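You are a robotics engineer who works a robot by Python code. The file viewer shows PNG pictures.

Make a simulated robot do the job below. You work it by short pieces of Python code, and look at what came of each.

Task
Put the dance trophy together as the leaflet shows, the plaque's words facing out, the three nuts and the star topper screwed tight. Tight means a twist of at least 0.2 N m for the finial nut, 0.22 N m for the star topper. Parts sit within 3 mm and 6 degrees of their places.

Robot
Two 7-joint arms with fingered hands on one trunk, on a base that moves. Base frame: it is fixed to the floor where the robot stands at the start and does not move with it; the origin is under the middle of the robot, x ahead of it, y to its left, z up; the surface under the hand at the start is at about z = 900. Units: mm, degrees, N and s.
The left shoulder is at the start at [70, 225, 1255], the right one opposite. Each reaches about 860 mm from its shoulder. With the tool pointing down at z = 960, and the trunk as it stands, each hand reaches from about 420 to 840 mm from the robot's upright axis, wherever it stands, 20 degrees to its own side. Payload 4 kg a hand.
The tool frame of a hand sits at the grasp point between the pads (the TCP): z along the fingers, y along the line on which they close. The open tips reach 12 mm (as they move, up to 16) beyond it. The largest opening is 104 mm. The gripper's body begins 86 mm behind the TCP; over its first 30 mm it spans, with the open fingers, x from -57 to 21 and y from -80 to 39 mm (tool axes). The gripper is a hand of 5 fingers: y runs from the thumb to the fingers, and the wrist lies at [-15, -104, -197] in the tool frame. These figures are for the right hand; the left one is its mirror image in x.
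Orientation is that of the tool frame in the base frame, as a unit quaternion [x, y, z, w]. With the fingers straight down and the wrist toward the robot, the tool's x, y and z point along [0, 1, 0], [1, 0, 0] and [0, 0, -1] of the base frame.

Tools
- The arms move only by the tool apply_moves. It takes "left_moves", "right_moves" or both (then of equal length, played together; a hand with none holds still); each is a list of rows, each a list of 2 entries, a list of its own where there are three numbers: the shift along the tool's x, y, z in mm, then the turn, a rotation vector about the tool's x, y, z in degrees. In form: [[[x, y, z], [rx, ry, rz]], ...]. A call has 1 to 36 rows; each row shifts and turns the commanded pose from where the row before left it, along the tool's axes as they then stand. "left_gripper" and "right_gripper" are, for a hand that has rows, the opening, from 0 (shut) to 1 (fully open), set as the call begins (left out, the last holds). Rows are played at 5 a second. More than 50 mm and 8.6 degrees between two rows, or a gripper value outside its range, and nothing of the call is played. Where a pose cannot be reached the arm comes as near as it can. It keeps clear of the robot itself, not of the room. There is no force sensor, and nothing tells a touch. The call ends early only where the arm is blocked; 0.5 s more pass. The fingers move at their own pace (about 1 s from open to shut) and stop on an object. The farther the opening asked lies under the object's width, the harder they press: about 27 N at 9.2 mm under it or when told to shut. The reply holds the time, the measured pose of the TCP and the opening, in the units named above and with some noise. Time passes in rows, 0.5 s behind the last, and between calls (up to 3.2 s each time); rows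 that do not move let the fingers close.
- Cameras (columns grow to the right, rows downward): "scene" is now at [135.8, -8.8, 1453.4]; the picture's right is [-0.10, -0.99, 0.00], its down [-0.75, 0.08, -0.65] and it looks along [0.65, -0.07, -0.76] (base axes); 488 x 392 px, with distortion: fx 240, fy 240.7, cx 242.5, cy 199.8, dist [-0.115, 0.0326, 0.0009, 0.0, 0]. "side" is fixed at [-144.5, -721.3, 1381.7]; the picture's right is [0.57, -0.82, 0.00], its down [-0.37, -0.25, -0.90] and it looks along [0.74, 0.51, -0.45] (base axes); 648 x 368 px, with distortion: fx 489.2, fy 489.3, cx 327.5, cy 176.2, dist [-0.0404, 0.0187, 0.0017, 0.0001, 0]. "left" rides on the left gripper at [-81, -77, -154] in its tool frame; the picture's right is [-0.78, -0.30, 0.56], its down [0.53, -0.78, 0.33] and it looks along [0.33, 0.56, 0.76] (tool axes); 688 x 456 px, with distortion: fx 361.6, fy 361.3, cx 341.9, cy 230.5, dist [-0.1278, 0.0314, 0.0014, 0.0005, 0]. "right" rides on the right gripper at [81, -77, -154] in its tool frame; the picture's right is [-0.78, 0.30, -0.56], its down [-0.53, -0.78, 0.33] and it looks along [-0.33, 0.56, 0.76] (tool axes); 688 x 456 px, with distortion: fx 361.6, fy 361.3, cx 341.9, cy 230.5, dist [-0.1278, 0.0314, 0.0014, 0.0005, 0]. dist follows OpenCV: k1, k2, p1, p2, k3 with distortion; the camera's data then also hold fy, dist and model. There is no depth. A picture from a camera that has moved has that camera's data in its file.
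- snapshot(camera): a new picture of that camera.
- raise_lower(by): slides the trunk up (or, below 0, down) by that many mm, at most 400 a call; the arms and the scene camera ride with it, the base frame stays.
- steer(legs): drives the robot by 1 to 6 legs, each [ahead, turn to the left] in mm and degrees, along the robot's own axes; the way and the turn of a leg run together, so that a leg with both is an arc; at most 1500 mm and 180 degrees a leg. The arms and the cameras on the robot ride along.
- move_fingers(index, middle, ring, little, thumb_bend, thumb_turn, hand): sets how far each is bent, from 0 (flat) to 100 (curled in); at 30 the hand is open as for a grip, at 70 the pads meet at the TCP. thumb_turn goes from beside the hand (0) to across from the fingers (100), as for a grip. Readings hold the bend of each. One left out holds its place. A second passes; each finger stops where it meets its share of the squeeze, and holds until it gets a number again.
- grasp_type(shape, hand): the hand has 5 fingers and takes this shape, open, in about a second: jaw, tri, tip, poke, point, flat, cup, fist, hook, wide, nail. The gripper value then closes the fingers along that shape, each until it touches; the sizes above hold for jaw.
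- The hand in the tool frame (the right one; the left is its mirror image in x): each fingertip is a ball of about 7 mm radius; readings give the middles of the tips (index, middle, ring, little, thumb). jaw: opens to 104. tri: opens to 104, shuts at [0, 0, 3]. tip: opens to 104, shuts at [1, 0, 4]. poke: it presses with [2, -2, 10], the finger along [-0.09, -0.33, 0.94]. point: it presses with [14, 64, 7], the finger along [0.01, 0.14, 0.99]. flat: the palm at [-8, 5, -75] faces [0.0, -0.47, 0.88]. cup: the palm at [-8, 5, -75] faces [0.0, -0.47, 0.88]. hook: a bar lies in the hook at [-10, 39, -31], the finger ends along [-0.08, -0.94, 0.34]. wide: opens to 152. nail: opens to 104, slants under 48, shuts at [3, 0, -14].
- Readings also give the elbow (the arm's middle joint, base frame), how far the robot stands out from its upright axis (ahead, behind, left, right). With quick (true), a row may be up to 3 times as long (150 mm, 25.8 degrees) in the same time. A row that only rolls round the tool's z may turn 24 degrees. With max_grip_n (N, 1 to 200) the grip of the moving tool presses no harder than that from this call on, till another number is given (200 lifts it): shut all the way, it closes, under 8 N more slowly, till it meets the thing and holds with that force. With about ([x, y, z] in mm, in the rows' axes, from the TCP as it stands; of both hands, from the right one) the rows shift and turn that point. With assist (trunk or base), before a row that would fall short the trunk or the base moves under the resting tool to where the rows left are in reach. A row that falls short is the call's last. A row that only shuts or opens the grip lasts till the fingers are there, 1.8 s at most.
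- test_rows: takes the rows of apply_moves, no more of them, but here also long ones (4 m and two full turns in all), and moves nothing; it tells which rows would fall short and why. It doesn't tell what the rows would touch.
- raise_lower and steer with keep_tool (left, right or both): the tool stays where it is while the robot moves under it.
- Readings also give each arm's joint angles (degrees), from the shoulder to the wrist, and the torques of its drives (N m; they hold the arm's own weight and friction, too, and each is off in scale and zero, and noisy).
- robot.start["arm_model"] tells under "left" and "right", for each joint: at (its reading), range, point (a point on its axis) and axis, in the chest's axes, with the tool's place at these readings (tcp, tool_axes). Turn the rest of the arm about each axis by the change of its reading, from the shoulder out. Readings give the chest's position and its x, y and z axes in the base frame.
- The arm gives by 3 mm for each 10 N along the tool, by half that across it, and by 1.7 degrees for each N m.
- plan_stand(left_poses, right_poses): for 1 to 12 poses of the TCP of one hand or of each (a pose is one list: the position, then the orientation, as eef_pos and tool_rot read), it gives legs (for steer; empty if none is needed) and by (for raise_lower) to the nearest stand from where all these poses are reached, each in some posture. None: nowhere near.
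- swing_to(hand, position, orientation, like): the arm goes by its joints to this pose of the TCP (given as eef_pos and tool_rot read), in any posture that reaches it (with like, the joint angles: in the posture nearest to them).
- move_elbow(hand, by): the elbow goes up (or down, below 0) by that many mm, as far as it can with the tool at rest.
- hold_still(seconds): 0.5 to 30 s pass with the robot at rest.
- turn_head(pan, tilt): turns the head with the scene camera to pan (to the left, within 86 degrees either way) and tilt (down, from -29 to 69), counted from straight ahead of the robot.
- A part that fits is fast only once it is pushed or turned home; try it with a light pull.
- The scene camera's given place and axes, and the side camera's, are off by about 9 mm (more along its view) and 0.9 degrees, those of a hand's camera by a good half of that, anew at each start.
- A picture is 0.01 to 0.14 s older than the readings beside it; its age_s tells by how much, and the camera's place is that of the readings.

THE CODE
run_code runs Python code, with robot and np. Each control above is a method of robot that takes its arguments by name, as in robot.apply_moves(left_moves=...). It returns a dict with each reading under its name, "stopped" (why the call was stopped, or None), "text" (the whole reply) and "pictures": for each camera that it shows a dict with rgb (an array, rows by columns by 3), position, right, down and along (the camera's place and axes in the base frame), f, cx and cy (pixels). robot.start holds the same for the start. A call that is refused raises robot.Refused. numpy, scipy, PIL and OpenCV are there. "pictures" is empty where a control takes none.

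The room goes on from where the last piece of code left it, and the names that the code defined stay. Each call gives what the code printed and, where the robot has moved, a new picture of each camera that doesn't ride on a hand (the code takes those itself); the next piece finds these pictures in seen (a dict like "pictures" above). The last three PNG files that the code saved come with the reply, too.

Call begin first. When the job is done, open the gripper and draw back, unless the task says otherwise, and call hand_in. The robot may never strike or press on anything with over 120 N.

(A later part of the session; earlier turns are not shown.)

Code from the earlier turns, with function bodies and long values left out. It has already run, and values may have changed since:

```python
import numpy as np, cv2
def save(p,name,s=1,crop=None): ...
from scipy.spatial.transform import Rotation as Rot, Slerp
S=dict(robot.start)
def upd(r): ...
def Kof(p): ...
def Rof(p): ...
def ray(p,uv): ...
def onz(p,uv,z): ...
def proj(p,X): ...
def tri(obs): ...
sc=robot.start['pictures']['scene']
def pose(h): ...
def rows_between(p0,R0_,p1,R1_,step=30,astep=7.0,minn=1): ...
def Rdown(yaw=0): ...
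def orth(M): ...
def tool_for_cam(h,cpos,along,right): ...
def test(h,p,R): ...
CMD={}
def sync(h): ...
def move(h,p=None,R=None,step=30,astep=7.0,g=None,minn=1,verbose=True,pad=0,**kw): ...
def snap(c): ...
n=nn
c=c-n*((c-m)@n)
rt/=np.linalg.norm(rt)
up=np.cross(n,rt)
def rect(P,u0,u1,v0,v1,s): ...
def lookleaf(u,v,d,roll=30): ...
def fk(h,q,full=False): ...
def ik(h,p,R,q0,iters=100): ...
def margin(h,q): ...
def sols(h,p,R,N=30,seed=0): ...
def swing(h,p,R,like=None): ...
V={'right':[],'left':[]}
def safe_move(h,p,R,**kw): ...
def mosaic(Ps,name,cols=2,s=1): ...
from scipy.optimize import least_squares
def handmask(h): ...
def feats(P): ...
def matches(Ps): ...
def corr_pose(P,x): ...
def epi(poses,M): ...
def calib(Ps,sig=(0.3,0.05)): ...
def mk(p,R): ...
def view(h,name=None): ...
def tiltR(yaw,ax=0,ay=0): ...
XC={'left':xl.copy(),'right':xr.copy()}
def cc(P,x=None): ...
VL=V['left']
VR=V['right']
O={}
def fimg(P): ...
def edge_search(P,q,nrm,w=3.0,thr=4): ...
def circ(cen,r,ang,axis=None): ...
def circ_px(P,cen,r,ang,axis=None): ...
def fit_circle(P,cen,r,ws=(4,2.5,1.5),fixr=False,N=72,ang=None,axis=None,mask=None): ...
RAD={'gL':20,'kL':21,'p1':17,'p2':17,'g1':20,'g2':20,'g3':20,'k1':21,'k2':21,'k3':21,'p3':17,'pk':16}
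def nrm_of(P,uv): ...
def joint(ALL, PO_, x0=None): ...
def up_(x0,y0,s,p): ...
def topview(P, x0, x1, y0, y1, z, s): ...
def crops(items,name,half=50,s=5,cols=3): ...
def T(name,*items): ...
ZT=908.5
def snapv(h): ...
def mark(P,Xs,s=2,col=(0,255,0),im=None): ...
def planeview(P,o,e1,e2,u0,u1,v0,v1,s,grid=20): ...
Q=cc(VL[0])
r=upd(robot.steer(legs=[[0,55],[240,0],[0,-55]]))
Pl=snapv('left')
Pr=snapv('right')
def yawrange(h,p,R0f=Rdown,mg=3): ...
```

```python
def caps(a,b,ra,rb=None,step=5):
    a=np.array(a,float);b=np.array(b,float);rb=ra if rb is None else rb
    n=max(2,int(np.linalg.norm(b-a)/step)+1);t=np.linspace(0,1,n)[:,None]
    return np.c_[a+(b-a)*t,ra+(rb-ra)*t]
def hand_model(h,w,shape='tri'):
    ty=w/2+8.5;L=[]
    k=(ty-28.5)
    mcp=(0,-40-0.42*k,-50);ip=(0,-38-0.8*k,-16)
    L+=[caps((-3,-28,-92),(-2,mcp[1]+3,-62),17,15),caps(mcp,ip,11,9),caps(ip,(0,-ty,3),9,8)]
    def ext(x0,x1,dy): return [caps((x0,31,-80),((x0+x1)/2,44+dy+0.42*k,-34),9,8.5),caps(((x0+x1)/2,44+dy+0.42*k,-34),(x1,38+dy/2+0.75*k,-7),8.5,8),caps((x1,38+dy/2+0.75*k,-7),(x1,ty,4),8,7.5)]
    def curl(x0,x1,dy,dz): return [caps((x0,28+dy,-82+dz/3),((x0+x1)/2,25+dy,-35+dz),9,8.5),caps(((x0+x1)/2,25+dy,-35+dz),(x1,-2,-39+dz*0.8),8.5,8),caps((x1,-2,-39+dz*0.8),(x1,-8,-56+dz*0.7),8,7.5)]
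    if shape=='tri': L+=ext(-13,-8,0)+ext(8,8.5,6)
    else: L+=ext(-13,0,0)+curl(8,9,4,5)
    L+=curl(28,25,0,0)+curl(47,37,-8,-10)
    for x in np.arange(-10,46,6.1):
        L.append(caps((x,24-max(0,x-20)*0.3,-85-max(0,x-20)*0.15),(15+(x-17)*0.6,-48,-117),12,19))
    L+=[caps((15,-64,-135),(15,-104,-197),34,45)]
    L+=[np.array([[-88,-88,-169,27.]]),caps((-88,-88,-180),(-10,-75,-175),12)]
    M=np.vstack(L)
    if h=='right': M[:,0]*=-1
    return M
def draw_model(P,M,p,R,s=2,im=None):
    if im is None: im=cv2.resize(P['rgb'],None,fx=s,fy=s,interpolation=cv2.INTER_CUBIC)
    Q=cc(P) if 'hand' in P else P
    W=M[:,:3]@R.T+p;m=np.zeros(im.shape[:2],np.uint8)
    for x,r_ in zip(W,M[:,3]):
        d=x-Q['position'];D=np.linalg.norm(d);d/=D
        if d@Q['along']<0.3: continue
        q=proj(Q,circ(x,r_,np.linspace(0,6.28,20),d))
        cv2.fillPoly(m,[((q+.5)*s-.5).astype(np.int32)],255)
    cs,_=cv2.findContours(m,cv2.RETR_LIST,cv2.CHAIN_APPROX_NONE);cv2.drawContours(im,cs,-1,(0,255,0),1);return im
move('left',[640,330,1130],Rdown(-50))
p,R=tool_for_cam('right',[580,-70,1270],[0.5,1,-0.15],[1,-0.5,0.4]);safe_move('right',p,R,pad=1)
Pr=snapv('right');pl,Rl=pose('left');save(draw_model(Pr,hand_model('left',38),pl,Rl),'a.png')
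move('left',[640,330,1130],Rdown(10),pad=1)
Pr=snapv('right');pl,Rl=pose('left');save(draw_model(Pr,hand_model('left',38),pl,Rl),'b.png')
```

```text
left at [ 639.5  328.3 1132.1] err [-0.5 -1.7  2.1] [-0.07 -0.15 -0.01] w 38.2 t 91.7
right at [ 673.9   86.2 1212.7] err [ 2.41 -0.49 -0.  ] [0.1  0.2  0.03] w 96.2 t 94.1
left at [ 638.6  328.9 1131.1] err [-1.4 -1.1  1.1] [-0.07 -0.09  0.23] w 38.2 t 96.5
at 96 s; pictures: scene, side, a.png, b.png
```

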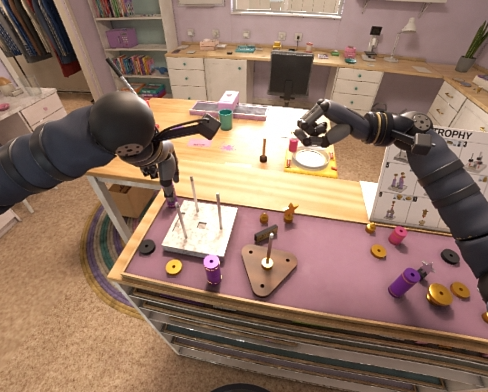

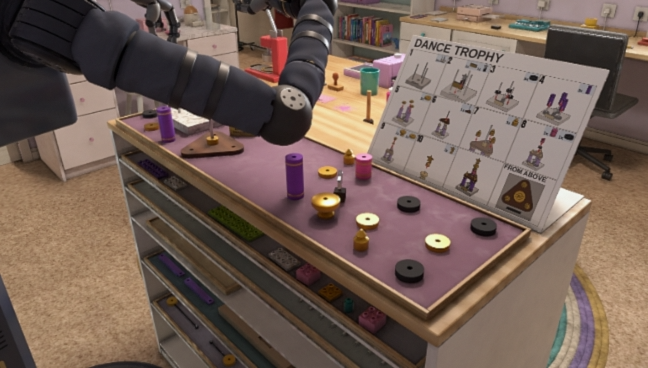

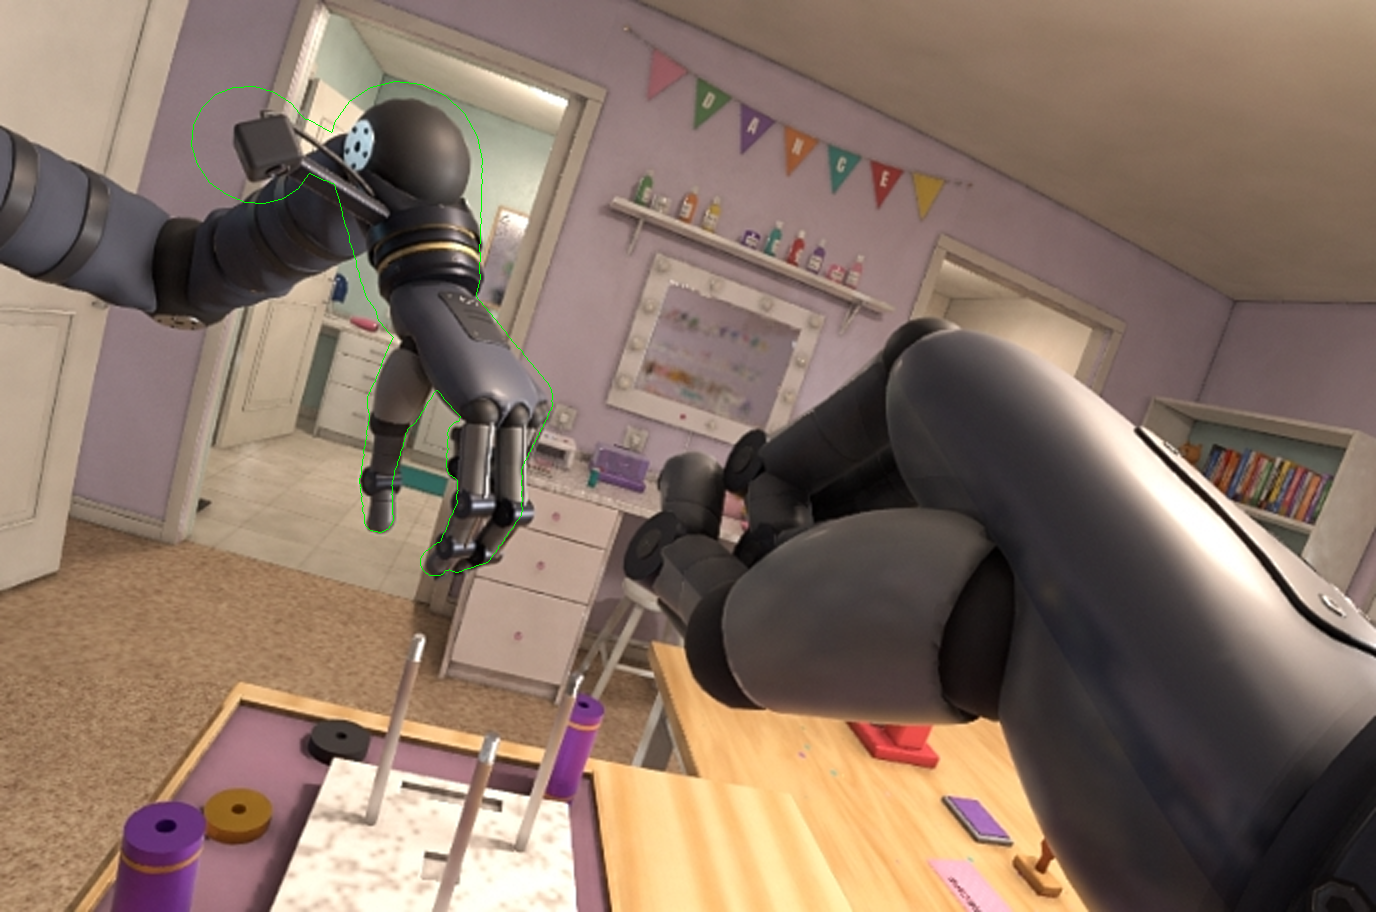

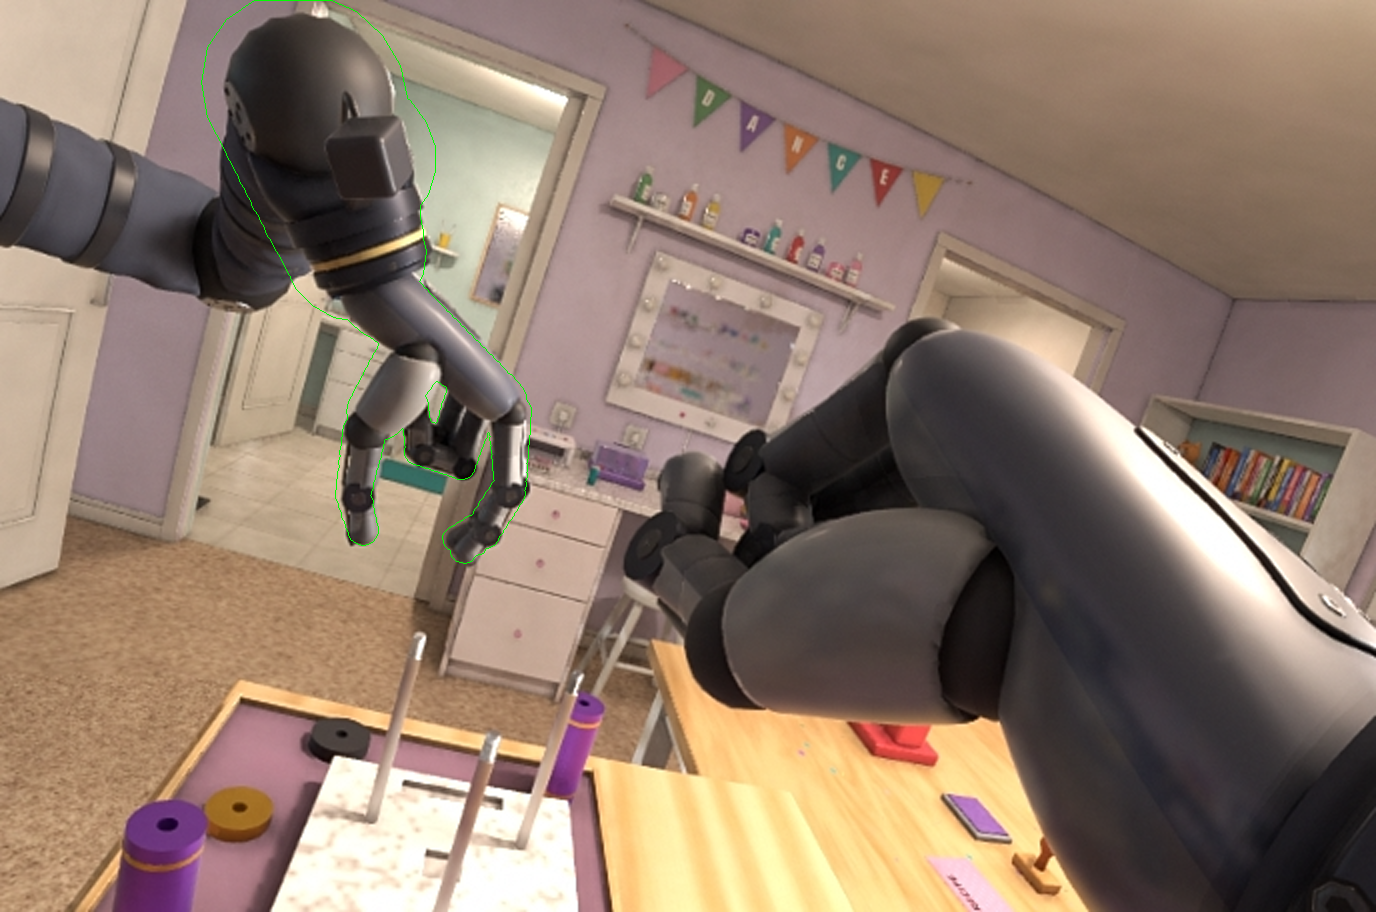

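```python
_hm=hand_model
def hand_model(h,w,shape='tri'):
    M=_hm('left',w,shape); M=M[M[:,2]>-130]
    M=np.vstack([M,caps((15,-56,-140),(15,-104,-197),33,43),np.array([[-85,-83,-163,20.]]),caps((-85,-80,-160),(-15,-62,-146),8)])
    if h=='right': M[:,0]*=-1
    return M
BC=np.array([698.4,297.3]);BY=-11.8;ZB=934.4;ZR=1066.0
def hd(a): return np.array([np.cos(np.radians(a)),np.sin(np.radians(a)),0])
ROD={k:np.r_[BC,ZR]+56*hd(BY+a) for k,a in (('A',30),('B',-90),('C',150))};print(ROD)
ENV={}
def cyl(x,r,z0,z1): return ('c',np.array(x[:2],float),r,z0,z1)
def box(x,yaw,hx,hy,z0,z1): return ('b',np.array(x[:2],float),(yaw,hx,hy),z0,z1)
for k in 'ABC': ENV['rod'+k]=[cyl(ROD[k],4,ZB,ZR)]
ENV['base']=[box(BC,BY,85,85,ZT,ZB)]
ENV['table']=[box([600,0],0,2000,2000,0,ZT)]
for k in ('gL','kL','p1','p2','g1','g2','g3','k1','k2','k3','p3','pk'): ENV[k]=[cyl(O[k],{'g':20,'k':22,'p':17}[k[0]],ZT,O[k][2])]
ENV['cup']=[cyl(O['cup'],28,ZT,943)]
for k in ('nL','n1','n2'): ENV[k]=[cyl(O[k],12.5,ZT,929),cyl(O[k],7,ZT,943)]
ENV['deck']=[cyl(O['rD'],4,ZT,1047),cyl(O['rD'],14,ZT,936),cyl(O['rD'],55,ZT,920.5)]+[cyl(O[k],26,ZT,920.5) for k in ('d1','d2','d3')]
ENV['top']=[cyl(O['top'],14,ZT,932),box(O['top'],111.2,25,4.5,935,966),box(O['top'],111.2,7,4.5,935,981)]
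ENV['ss']=[box(O['ss'],26.7,11,11,ZT,931),box(O['ss'],26.7,19,3,ZT,974)]
ENV['plq']=[box(O['plq'],118.4,35,5.7,ZT,936.5)]
def sdist(W,ob):
    t,c_,r_,z0,z1=ob;d=W[:,:2]-c_
    if t=='c': dr=np.linalg.norm(d,axis=1)-r_
    else:
        e=np.abs(np.c_[d@hd(r_[0])[:2],d@hd(r_[0]+90)[:2]])-[r_[1],r_[2]];dr=np.linalg.norm(np.maximum(e,0),axis=1)+np.minimum(e.max(1),0)
    dz=np.maximum(z0-W[:,2],W[:,2]-z1)
    return np.hypot(np.maximum(dr,0),np.maximum(dz,0))+np.minimum(np.maximum(dr,dz),0)
def leafdist(W):
    d=W-c;e=np.abs(np.c_[d@rt,d@up,d@n])-[215,155,3];return np.linalg.norm(np.maximum(e,0),axis=1)
def clear(h,p,R,w,shape='tri',skip=(),top=3):
    M=hand_model(h,w,shape);W=M[:,:3]@R.T+np.array(p,float)
    out={k:round(float(min((sdist(W,ob)-M[:,3]).min() for ob in v)),1) for k,v in ENV.items() if k not in skip}
    out['leaf']=round(float((leafdist(W)-M[:,3]).min()),1)
    return sorted(out.items(),key=lambda kv:kv[1])[:top]
for h in ('left','right'):
    for ay in (-30,-20,-10,0,10,20,30):
        for sh in (0,):
            R=tiltR(28.4,0,ay);p=np.array([678.6,118,930.])+hd(118.4)*sh-R[:,2]*3.5
            print(h,ay,clear(h,p,R,28,skip=('plq',)))
print('slot')
SL=np.r_[BC,ZB]+hd(BY+90)*66.6
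for ay in (-30,-20,-10,0,10,20,30):
    R=tiltR(BY-90,0,ay);p=SL+[0,0,17.5]-R[:,2]*3.5;print('face',ay,clear('left',p,R,24))
for ay in (-10,0,10,20):
    R=tiltR(BY,0,ay);p=SL+[0,0,17.5]-R[:,2]*3.5;print('end',ay,clear('left',p,R,84,'tip'))
```

```text
{'A': array([ 751.6 ,  314.79, 1066.  ]), 'B': array([ 686.95,  242.48, 1066.  ]), 'C': array([ 656.65,  334.63, 1066.  ])}
left -30 [('deck', 4.5), ('table', 9.3), ('nL', 13.3)]
left -20 [('deck', -5.1), ('table', 10.6), ('nL', 11.9)]
left -10 [('deck', 0.7), ('nL', 10.5), ('table', 12.0)]
left 0 [('nL', 8.5), ('table', 13.5), ('deck', 16.8)]
left 10 [('nL', 5.7), ('table', 12.1), ('deck', 19.3)]
left 20 [('nL', 2.9), ('table', 10.8), ('deck', 19.3)]
left 30 [('nL', 0.1), ('table', 9.6), ('deck', 19.3)]
right -30 [('deck', -5.2), ('table', 9.6), ('nL', 12.0)]
right -20 [('deck', 2.8), ('nL', 10.5), ('table', 10.8)]
right -10 [('nL', 8.9), ('table', 12.1), ('deck', 18.8)]
right 0 [('nL', 6.3), ('table', 13.5), ('top', 17.9)]
right 10 [('nL', 3.7), ('top', 7.5), ('table', 12.0)]
right 20 [('top', -2.4), ('nL', 0.4), ('table', 10.6)]
right 30 [('top', -10.5), ('nL', -2.3), ('table', 9.3)]
slot
face -30 [('rodA', -6.6), ('base', 5.3), ('p2', 23.2)]
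face -20 [('rodA', -1.2), ('base', 6.6), ('table', 32.5)]
face -10 [('rodA', -0.8), ('base', 8.0), ('rodC', 31.0)]
face 0 [('rodA', 5.7), ('base', 9.5), ('rodC', 23.3)]
face 10 [('base', 8.1), ('rodC', 9.5), ('rodA', 12.6)]
face 20 [('rodC', -2.2), ('base', 6.8), ('rodA', 21.0)]
face 30 [('rodC', -7.3), ('base', 5.6), ('rodA', 29.8)]
end -10 [('base', 9.5), ('rodA', 26.4), ('rodC', 26.7)]
end 0 [('base', 9.5), ('rodC', 14.9), ('rodA', 16.7)]
end 10 [('rodC', -5.8), ('rodA', 6.2), ('base', 9.5)]
end 20 [('rodC', -19.2), ('rodA', -2.0), ('base', 9.5)]
at 96 s; pictures: none, as the robot has not moved
```

```python
def box_prims(hx,hy,z0,z1,c0=(0,0),top_only=False,hole=False):
    P_=[];cs=[(-hx,-hy),(hx,-hy),(hx,hy),(-hx,hy)];ns=[(0,-1,0),(1,0,0),(0,1,0),(-1,0,0)]
    for i in range(4):
        a=np.add(cs[i],c0);b=np.add(cs[(i+1)%4],c0)
        P_.append(('seg',np.r_[a,z1],np.r_[b,z1],[(0,0,1)]+([] if hole else [ns[i]])))
        if not(top_only or hole):
            P_.append(('seg',np.r_[a,z0],np.r_[b,z0],[ns[i],(0,0,-1)]));P_.append(('seg',np.r_[a,z0],np.r_[a,z1],[ns[i],ns[i-1]]))
    return P_
def samples(prims,cam,step=2.0):
    X=[];Tn=[]
    for pr in prims:
        if pr[0]=='seg':
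            _,a,b,ns=pr;d=cam-(a+b)/2;d/=np.linalg.norm(d)
            if ns and max(np.dot(d,n_) for n_ in ns)<0.12: continue
            L=np.linalg.norm(b-a);k=max(2,int(L/step));k=min(k,40);t=np.linspace(1.2/L,1-1.2/L,k)[:,None];X.append(a+(b-a)*t);Tn.append(np.tile((b-a)/L,(k,1)))
        elif pr[0]=='circ':
            _,c0,r_,kind=pr;c0=np.array(c0,float);k=int(np.clip(2*np.pi*r_/step,20,72));an=np.linspace(0,2*np.pi,k,endpoint=False)
            u=np.c_[np.cos(an),np.sin(an),0*an];x=c0+r_*u;d=cam-x;d/=np.linalg.norm(d,axis=1,keepdims=True);s_=np.sum(d*u,1)
            if kind=='top': v=(d[:,2]>0.1)|(s_>0.15)
            elif kind=='hole': v=d[:,2]>0.3
            elif kind=='far': v=(d[:,2]>0.1)&(s_<-0.05)
            else: v=s_>0.15
            X.append(x[v]);Tn.append(np.c_[-u[:,1],u[:,0],0*an][v])
        elif pr[0]=='sil':
            _,c0,r_,z0,z1=pr;d=cam[:2]-np.array(c0[:2]);D=np.linalg.norm(d)
            if D<r_*1.5: continue
            a0=np.arctan2(d[1],d[0]);da=np.arccos(r_/D);k=int(np.clip((z1-z0)/step,3,40))
            for s_ in (-1,1):
                X.append(np.c_[np.full(k,c0[0]+r_*np.cos(a0+s_*da)),np.full(k,c0[1]+r_*np.sin(a0+s_*da)),np.linspace(z0+0.8,z1-0.8,k)]);Tn.append(np.tile([0,0,1.],(k,1)))
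    if not X: return np.zeros((0,3)),np.zeros((0,3))
    return np.vstack(X),np.vstack(Tn)
def Rz(a): return Rot.from_euler('z',a,degrees=True).as_matrix()
def handspheres():
    out=[]
    for h in ('left','right'):
        p,R=pose(h);shp=S[h+'_shape']
        if shp=='fist':
            M=hand_model(h,0,'tip');M=M[M[:,2]<-28];sg=1 if h=='right' else -1
            M=np.vstack([M,caps((5*sg,-35,-50),(15*sg,-5,-25),14,11),caps((15*sg,-5,-25),(19*sg,19,-20),11,10),caps((10*sg,28,-35),(8*sg,-2,-38),10)])
        else:
            ft=np.array(S[h+'_fingertips']);M=hand_model(h,ft[0,1]-ft[4,1]-17,'tri' if shp in('tri','jaw') else 'tip')
        out.append(np.c_[M[:,:3]@R.T+p,M[:,3]])
    return np.vstack(out)
def occluded(cam,X,HS,env):
    d=cam-X;L=np.linalg.norm(d,axis=1);d=d/L[:,None];occ=np.zeros(len(X),bool)
    if HS is not None:
        HS=HS[np.linalg.norm(HS[:,:3]-cam,axis=1)>HS[:,3]+22]
        v=HS[None,:,:3]-X[:,None,:];t=np.clip(np.einsum('nkj,nj->nk',v,d),0,L[:,None])
        occ|=(np.linalg.norm(v-t[:,:,None]*d[:,None,:],axis=2)<HS[None,:,3]+0.7).any(1)
    ts=np.arange(3,200,2.5);W=(X[:,None,:]+ts[None,:,None]*d[:,None,:]).reshape(-1,3)
    for ob in env: occ|=(sdist(W,ob).reshape(len(X),-1)<0.7).any(1)
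    return occ
def efit(views,objs,ws=(5,3,1.6,1.3),camsig=(0.5,0.04),name=None,s=2,crop=None,verbose=True,store=False,cols=2):
    # objs: dict(prims,t,R,sig(6),self=[ENV keys not occluding],views=optional list, occ=extra obstacles)
    nV=len(views);nO=len(objs);x=np.zeros(6*nV+6*nO)
    sig=np.r_[np.tile([camsig[0]]*3+[camsig[1]]*3,nV),np.concatenate([np.maximum(o['sig'],1e-3) for o in objs])]
    for P in views: fimg(P)
    def cams(x): return [cc(P,XC[P['hand']]+P.get('dx',0)+x[6*i:6*i+6]) for i,P in enumerate(views)]
    def poses(x): return [(o['t']+x[6*nV+6*j:6*nV+6*j+3],Rot.from_rotvec(np.radians(x[6*nV+6*j+3:6*nV+6*j+6])).as_matrix()@o['R']) for j,o in enumerate(objs)]
    for w in ws:
        Cs=cams(x);Po=poses(x);data=[]
        for i,Q in enumerate(Cs):
            for j,o in enumerate(objs):
                if 'views' in o and i not in o['views']: continue
                t,R=Po[j];Xl,Tl=samples(o['prims'],R.T@(Q['position']-t),o.get('step',2.0))
                if len(Xl)==0: continue
                Xw=Xl@R.T+t
                env=[ob for k,v in ENV.items() if k not in list(o.get('self',()))+['table'] for ob in v]+o.get('occ',[])
                vis=~occluded(Q['position'],Xw,Q.get('HS'),env)&((Xw-Q['position'])@Q['along']>0.6*np.linalg.norm(Xw-Q['position'],axis=1))
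                if vis.sum()<2: continue
                Xl,Tl,Xw=Xl[vis],Tl[vis],Xw[vis]
                q=proj(Q,Xw);tt=proj(Q,Xw+0.05*Tl@R.T)-q;tt/=np.linalg.norm(tt,axis=1,keepdims=True)+1e-12;nr=np.c_[tt[:,1],-tt[:,0]]
                e,ok,g=edge_search(Q,q,nr,min(w,o.get('wmax',99)),thr=o.get('thr',5))
                if ok.sum(): data.append((i,j,Xl[ok],e[ok],nr[ok]))
        def res(x):
            Cs=cams(x);Po=poses(x)
            return [np.sum((proj(Cs[i],Xl@Po[j][1].T+Po[j][0])-e)*nr,1) for i,j,Xl,e,nr in data]
        sc_=max(0.35,w/5)
        def f(x):
            r=np.concatenate(res(x))/sc_
            return np.r_[0.7*np.sign(r)*np.sqrt(np.log1p(r*r)),x/sig]
        so=least_squares(f,x,x_scale=np.minimum(sig,1),max_nfev=25);x=so.x
    sd=np.sqrt(np.diag(np.linalg.inv(so.jac.T@so.jac)));Po=poses(x);Cs=cams(x);rs=res(x)
    out=[dict(t=Po[j][0],R=Po[j][1],d=x[6*nV+6*j:6*nV+6*j+6],sd=sd[6*nV+6*j:6*nV+6*j+6]) for j in range(nO)]
    if verbose:
        print('cams',[np.round(Rof(P).T@x[6*i:6*i+3],2).tolist() for i,P in enumerate(views)])
        for j,o in enumerate(out):
            print(objs[j].get('name',j),'t',o['t'],'d',o['d'],'sd',o['sd'],'inl',[(d[0],int((np.abs(r)<0.6).sum()),len(r)) for d,r in zip(data,rs) if d[1]==j])
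    if store:
        for i,P in enumerate(views): P['dx']=P.get('dx',0)+x[6*i:6*i+6]
    if name:
        ims=[]
        for i,Q in enumerate(Cs):
            if crop is None: u0=v0=0;im=Q['rgb']
            else:
                u,v=np.round(proj(Q,crop[0])[0]).astype(int);u0=u-crop[1];v0=v-crop[1];pad=np.pad(Q['rgb'],((500,500),(500,500),(0,0)));im=pad[v0+500:v0+500+2*crop[1],u0+500:u0+500+2*crop[1]]
            im=cv2.resize(im,None,fx=s,fy=s,interpolation=cv2.INTER_CUBIC)
            for d,r in zip(data,rs):
                if d[0]!=i: continue
                for (u,v),rr_ in zip(proj(Q,d[2]@Po[d[1]][1].T+Po[d[1]][0]),r):
                    cv2.circle(im,(int(((u-u0+.5)*s-.5)*16),int(((v-v0+.5)*s-.5)*16)),16,(0,255,0) if abs(rr_)<0.6 else (255,0,0),-1,cv2.LINE_AA,4)
            ims.append(im)
        mosaic(ims,name,min(cols,len(ims)))
    for o in out: o['cams']=[Q['position']-cc(P)['position'] for Q,P in zip(Cs,views)]
    return out
_snapv=snapv
def snapv(h):
    P=_snapv(h);P['HS']=handspheres();fimg(P);return P
def Obj(prims,t,R,sig,**k): return dict(prims=prims,t=np.array(t,float),R=R,sig=np.array(sig,float),**k)
B3=np.r_[BC,ZB];RB=Rz(BY)
parts=[Obj(box_prims(85,85,-26,0,top_only=True),B3,RB,[2,2,2,0,0,1],self=['base'],name='slab',step=4),
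 Obj(box_prims(35.6,6.2,0,0,hole=True),B3+RB@[0,66.6,0],RB,[2,2,2,0,0,1],self=['base'],name='slot'),
 Obj(box_prims(11.5,11.5,0,0,hole=True),B3,RB,[2,2,2,0,0,1],self=['base'],name='sock')]+[
 Obj([('sil',(0,0),4,-128,-3)],ROD[k],np.eye(3),[2,2,0,0,0,0],self=['rod'+k],name='rod'+k,step=4) for k in 'ABC']
vs=[VL[1],VL[2],VL[6],Pl]
o=efit(vs,parts,ws=(3,1.6,1.3),name='a.png',s=2,crop=(B3+[0,0,40],170))
for q_ in o: print(RB.T@(q_['t']-o[0]['t']))
```

```text
cams [[0.09, -0.12, -0.16], [0.02, 0.33, -0.14], [0.07, -0.54, -0.02], [-0.35, 0.25, 0.44]]
slab t [699.11 297.43 932.96] d [ 0.71  0.13 -1.44  0.   -0.   -0.04] sd [0.26 0.26 0.27 0.   0.   0.03] inl [(0, 155, 155), (1, 151, 153), (2, 150, 152), (3, 148, 148)]
slot t [712.21 363.16 934.46] d [ 0.19  0.67  0.06  0.   -0.    0.22] sd [0.3  0.27 0.35 0.   0.   0.14] inl [(0, 36, 56), (1, 75, 77), (2, 54, 66), (3, 53, 59)]
sock t [698.62 297.12 933.75] d [ 0.22 -0.18 -0.65  0.   -0.    0.61] sd [0.3  0.27 0.4  0.   0.   0.43] inl [(0, 34, 43), (1, 28, 28), (2, 42, 44), (3, 34, 39)]
rodA t [ 752.21  315.02 1066.  ] d [ 0.61  0.23  0.   -0.   -0.    0.  ] sd [0.29 0.26 0.   0.   0.   0.  ] inl [(0, 61, 62), (1, 62, 62), (2, 56, 56), (3, 61, 61)]
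rodB t [ 687.4   242.66 1066.  ] d [ 0.45  0.17 -0.   -0.    0.    0.  ] sd [0.26 0.26 0.   0.   0.   0.  ] inl [(0, 62, 62), (1, 57, 58), (2, 61, 62), (3, 61, 61)]
rodC t [ 657.18  334.92 1066.  ] d [ 0.53  0.3   0.    0.    0.   -0.  ] sd [0.26 0.25 0.   0.   0.   0.  ] inl [(0, 62, 62), (1, 58, 60), (2, 61, 62), (3, 61, 62)]
[0. 0. 0.]
[-0.62 67.03  1.5 ]
[-0.41 -0.4   0.79]
[ 48.38  28.08 133.04]
[ -0.26 -56.   133.04]
[-48.71  28.13 133.04]
at 96 s; pictures: a.png
```

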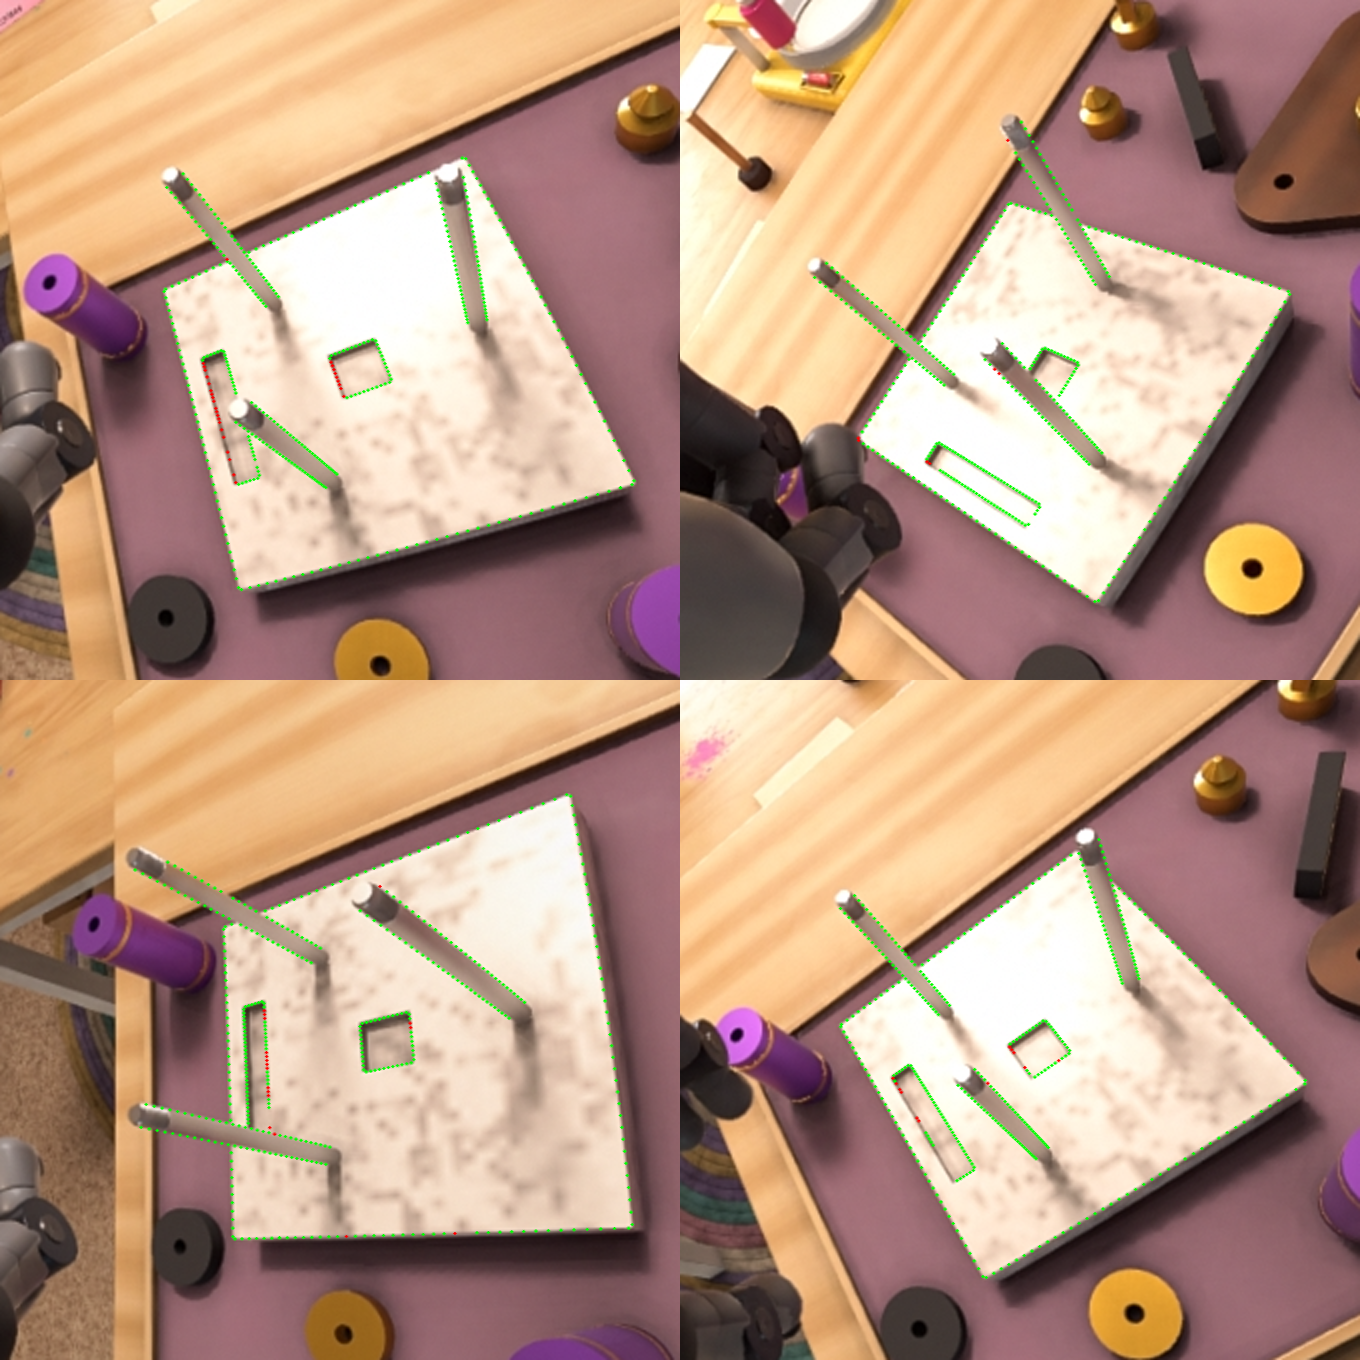

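```python
vr=[P for P in V['right'][-4:]]
for hx in (84.3,84.6,85):
    parts=[Obj(box_prims(hx,hx,-26,0,top_only=True),B3+[0.5,0.1,-0.7],RB,[2,2,2,0,0,1],self=['base'],name='slab',step=4),
     Obj(box_prims(35.6,6.2,0,0,hole=True),B3+RB@[0,66.9,0],RB,[2,2,2,0,0,1],self=['base'],name='slot'),
     Obj(box_prims(11.5,11.5,0,0,hole=True),B3,RB,[2,2,2,0,0,1],self=['base'],name='sock')]+[
     Obj([('sil',(0,0),4,-128,-3)],ROD[k],np.eye(3),[2,2,0,0,0,0],self=['rod'+k],name='rod'+k,step=4) for k in 'ABC']
    o=efit(vs+vr,parts,ws=(3,1.6,1.3),verbose=False)
    print(hx,o[0]['t'],o[0]['d'][5],[np.round(RB.T@(q_['t']-o[0]['t']),2).tolist() for q_ in o[1:]],np.abs(o[0]['cams']).mean())
for hy,hz in ((5.5,28),(5.75,28),(6,28)):
    o=efit([VL[0],VL[2],VL[4],VL[5],Pl,vr[1],VR[5]],[Obj(box_prims(35,hy,0,hz),[678.6,118,ZT],Rz(118.4),[2,2,2,0,0,3],self=['plq'],name='plq')],ws=(3,1.6,1.3),name='a.png',s=4,crop=([678.6,118,922],45),cols=4)
o=efit([VR[i] for i in (0,2,3,4,5,6)],[Obj(box_prims(11,11,0,22),[542.1,-267.7,ZT],Rz(26.7),[2,2,2,0,0,3],self=['ss'],name='ss',occ=[box(O['ss'],26.7,19,3,940,974)])],ws=(3,1.6,1.3),name='b.png',s=5,crop=([542.1,-267.7,935],40),cols=3)
```

```text
84.3 [698.2  296.45 935.64] -0.04791022783823791 [[-0.3, 66.72, 0.63], [0.05, -0.15, -0.17], [48.21, 28.0, 130.36], [-0.11, -55.52, 130.36], [-48.27, 27.99, 130.36]] 0.46215130657007625
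84.6 [698.65 296.82 934.6 ] -0.042060345665113026 [[-0.29, 66.88, 0.72], [-0.02, -0.25, 0.02], [48.24, 28.03, 131.4], [-0.16, -55.72, 131.4], [-48.46, 28.05, 131.4]] 0.35496305192663896
85 [699.26 297.36 933.22] -0.036516005575209946 [[-0.29, 67.1, 0.81], [-0.1, -0.37, 0.21], [48.42, 28.11, 132.78], [-0.21, -56.0, 132.78], [-48.71, 28.15, 132.78]] 0.2950709874810733
cams [[-0.08, 0.07, 0.26], [0.11, 0.28, -0.24], [0.1, 0.01, 0.12], [0.03, 0.08, 0.31], [-0.22, 0.32, -0.17], [-0.07, -0.43, -0.26], [0.1, -0.33, 0.04]]
plq t [679.35 117.99 907.54] d [ 0.75 -0.01 -0.96  0.    0.    0.3 ] sd [0.27 0.24 0.42 0.   0.   0.08] inl [(0, 131, 155), (1, 83, 107), (2, 84, 96), (3, 113, 139), (4, 68, 87), (5, 123, 140), (6, 95, 121)]
cams [[-0.23, 0.07, 0.48], [0.12, 0.43, -0.29], [0.28, -0.01, 0.18], [-0.17, 0.05, 0.34], [0.02, 0.44, -0.25], [-0.14, -0.55, -0.23], [0.06, -0.41, -0.14]]
plq t [679.39 117.88 907.13] d [ 0.79 -0.12 -1.37  0.   -0.    0.25] sd [0.27 0.24 0.42 0.   0.   0.07] inl [(0, 143, 151), (1, 102, 111), (2, 78, 80), (3, 121, 141), (4, 85, 109), (5, 128, 133), (6, 94, 117)]
cams [[-0.3, -0.04, 0.61], [0.14, 0.6, -0.26], [0.49, 0.08, 0.19], [-0.28, -0.06, 0.38], [0.05, 0.64, -0.22], [-0.16, -0.64, -0.25], [-0.0, -0.57, -0.33]]
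plq t [679.51 117.79 906.65] d [ 0.91 -0.21 -1.85  0.   -0.    0.36] sd [0.27 0.24 0.42 0.   0.   0.07] inl [(0, 145, 150), (1, 102, 112), (2, 75, 91), (3, 128, 141), (4, 110, 115), (5, 117, 135), (6, 90, 117)]
cams [[-0.06, -0.16, 0.17], [-0.12, -0.61, -0.03], [-0.14, -0.17, -0.09], [-0.06, -0.2, 0.07], [0.2, 0.62, -0.01], [0.16, 0.52, -0.05]]
ss t [ 542.36 -267.7   907.54] d [ 0.26  0.   -0.96 -0.    0.   -0.27] sd [0.26 0.24 0.62 0.   0.   0.25] inl [(0, 56, 62), (1, 60, 73), (2, 36, 43), (3, 55, 60), (4, 45, 53), (5, 50, 51)]
at 96 s; pictures: a.png, b.png
```

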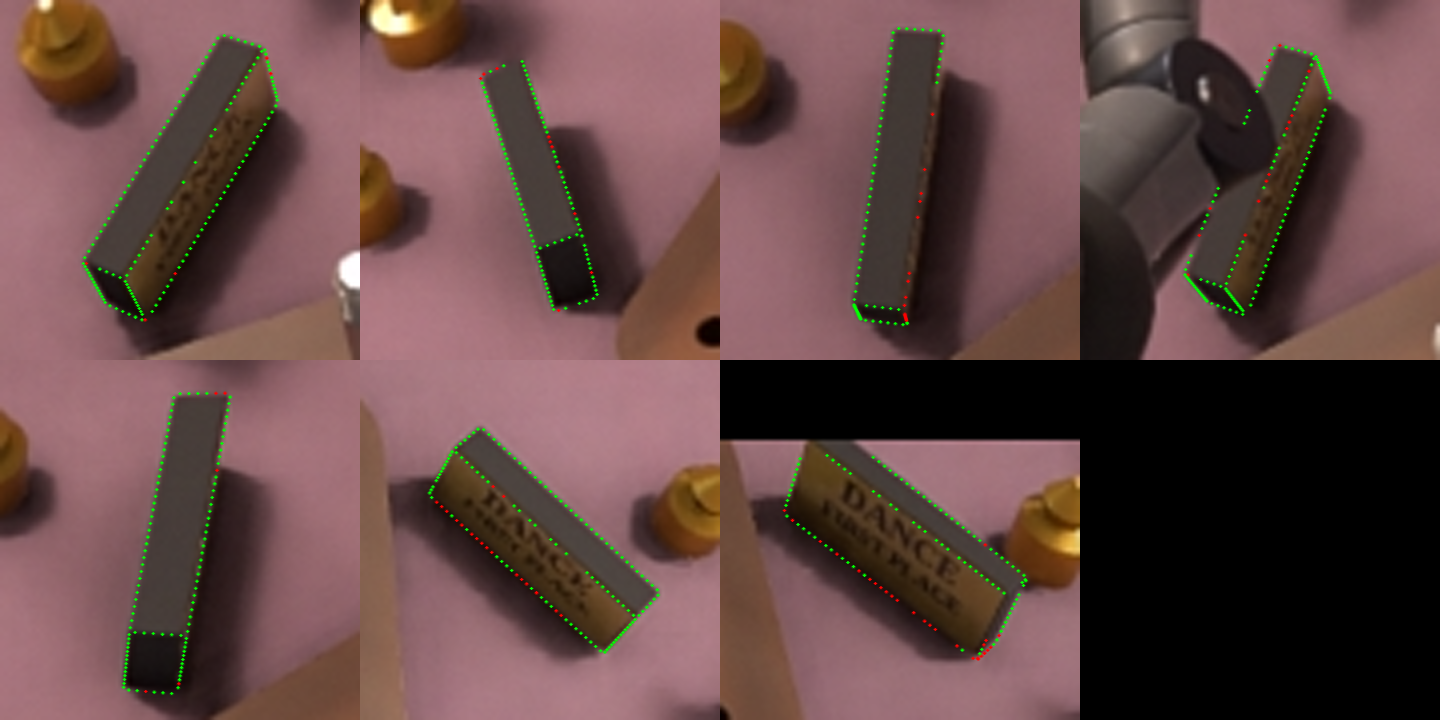

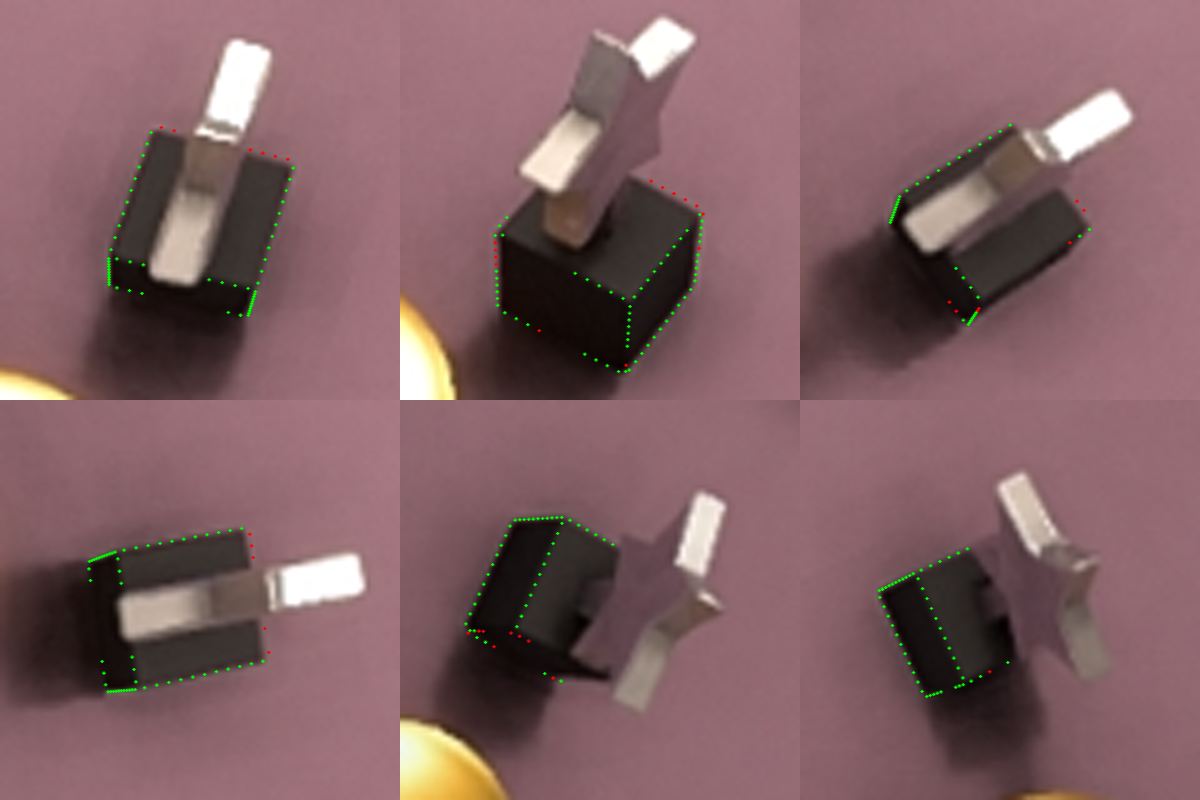

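```python
ZT=908.0;BC=np.array([699.1,297.2]);ZB=933.6;BY=-11.84;ZR=1065.6
def setbase():
    global B3,RB,ROD,SL
    B3=np.r_[BC,ZB];RB=Rz(BY);ROD={k:np.r_[BC,ZR]+56*hd(BY+a) for k,a in (('A',30),('B',-90),('C',150))};SL=B3+RB@[0,67,0]
    for k in 'ABC': ENV['rod'+k]=[cyl(ROD[k],4,ZB,ZR)]
    ENV['base']=[box(BC,BY,85,85,ZT,ZB)]
setbase();ENV['table']=[box([600,0],0,2000,2000,0,ZT)]
def testpath(h,poses_):
    p0,R0_=CMD[h];rows=[];idx=[]
    for p,R in poses_:
        p=np.array(p,float);rows+=rows_between(p0,R0_,p,R,150,25);p0,R0_=p,R;idx.append(len(rows))
    t=robot.test_rows(**{h+'_moves':rows})['text'].split('\n')[0];return t if 'every' in t else t+' '+str(idx)
def trace(h,poses_,q=None):
    q=np.array(S[h+'_joint angles']) if q is None else q;p0,R0_=CMD[h]
    for p,R in poses_:
        p=np.array(p,float);rv=Rot.from_matrix(R0_.T@R).as_rotvec();ok=True
        for t in np.linspace(0,1,9)[1:]:
            q,o_=ik(h,p0+(p-p0)*t,R0_@Rot.from_rotvec(rv*t).as_matrix(),q,40);ok&=o_
        p0,R0_=p,R;print(ok,np.round(q),round(margin(h,q).min()),np.round(fk(h,q,True)[2][3]))
safe_move('right',[600,-200,1170],Rdown(30))
PQ=np.array([679.3,118.0,ZT]);PY=118.7
Rp=Rdown(PY-90);gp=PQ+[0,0,21+3.5]-Rp[:,0]*5
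Rs=Rdown(BY-90);gs=SL+[0,0,-4.5+21+3.5]-Rs[:,0]*5
for w in (24,28): print(clear('left',gp,Rp,w,skip=('plq',)),clear('left',gs,Rs,w))
path=[(gp+[0,0,190],Rp),(gp,Rp),(gp+[0,0,190],Rp),(gs+[0,0,190],Rs),(gs,Rs)]
print(testpath('left',path));trace('left',path)
```

```text
right at [ 598.5 -201.3 1168.2] err [-1.5 -1.3 -1.8] [ 0.11  0.2  -0.16] w 96.2 t 99.0
[('nL', 5.5), ('table', 13.0), ('deck', 20.4)] [('rodA', 7.1), ('base', 8.5), ('rodC', 18.5)]
[('nL', 4.4), ('table', 13.0), ('deck', 20.4)] [('rodA', 7.1), ('base', 8.5), ('rodC', 18.5)]
every row is in reach
True [  88.   -4.  -77.   81.   48. -115.  101.] 0 [ 537.  376. 1252.]
True [ 71.  -4. -90.  77.  37. -99. 108.] 16 [ 519.  380. 1154.]
True [  88.   -4.  -77.   81.   48. -115.  101.] 0 [ 537.  376. 1252.]
True [ 83.  36. -61.  72. 110. -95. -62.] 20 [ 486.  600. 1234.]
True [ 65.  36. -66.  70. 104. -80. -75.] 35 [ 465.  600. 1151.]
at 99 s; pictures: scene, side
```

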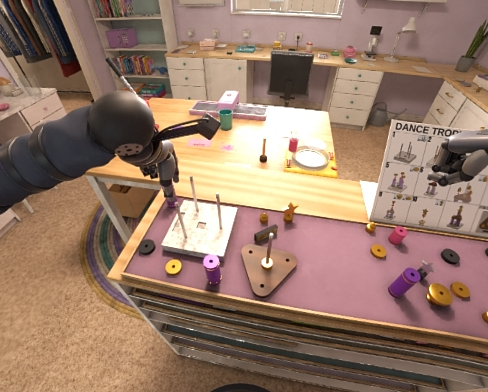

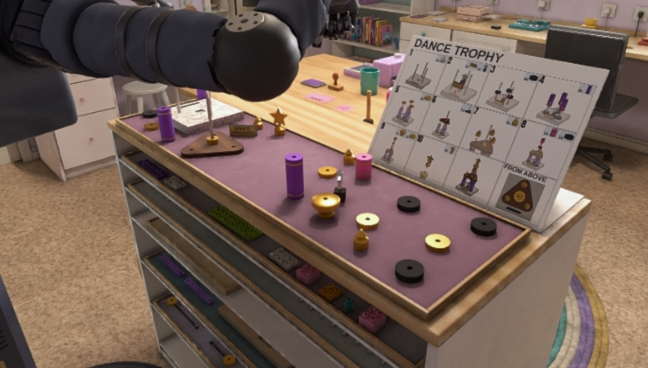

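```python
PLQ=box_prims(35,5.8,0,28)
def tcp(h):
    P=snapv(h);return P
move('left',gp+[0,0,170],Rp,g=0.25)
move('left',gp+[0,0,35],Rp,step=20,pad=1)
Pl=snapv('left');print(Pl['TP']-CMD['left'][0],S['left_fingertips'],S['left_elbow'])
o=efit([Pl],[Obj(PLQ,PQ,Rz(PY),[2,2,0.3,0,0,3],self=['plq'],name='plq')],ws=(4,2,1.3),name='a.png',s=2)
```

```text
left at [ 680.2  112.5 1103.5] err [-1.5  -1.11  1.  ] [ 0.14 -0.22 -0.04] w 25.8 t 101.7
left at [681.7 113.  968.3] err [-0.   -0.61  0.8 ] [ 0.14 -0.22 -0.04] w 25.8 t 104.1
[-1.39 -0.03  0.94] [[-8.4, 20.1, 4.0], [9.0, 20.9, 3.9], [25.5, -7.7, -55.4], [35.9, -8.3, -62.3], [-0.3, -20.6, 3.3]] [530.0, 382.9, 1202.4]
cams [[0.05, -0.0, 0.49]]
plq t [678.42 118.02 907.83] d [-0.88  0.02 -0.17  0.   -0.   -0.1 ] sd [0.52 0.55 0.29 0.   0.   0.14] inl [(0, 109, 111)]
at 104 s; pictures: scene, side, a.png
```

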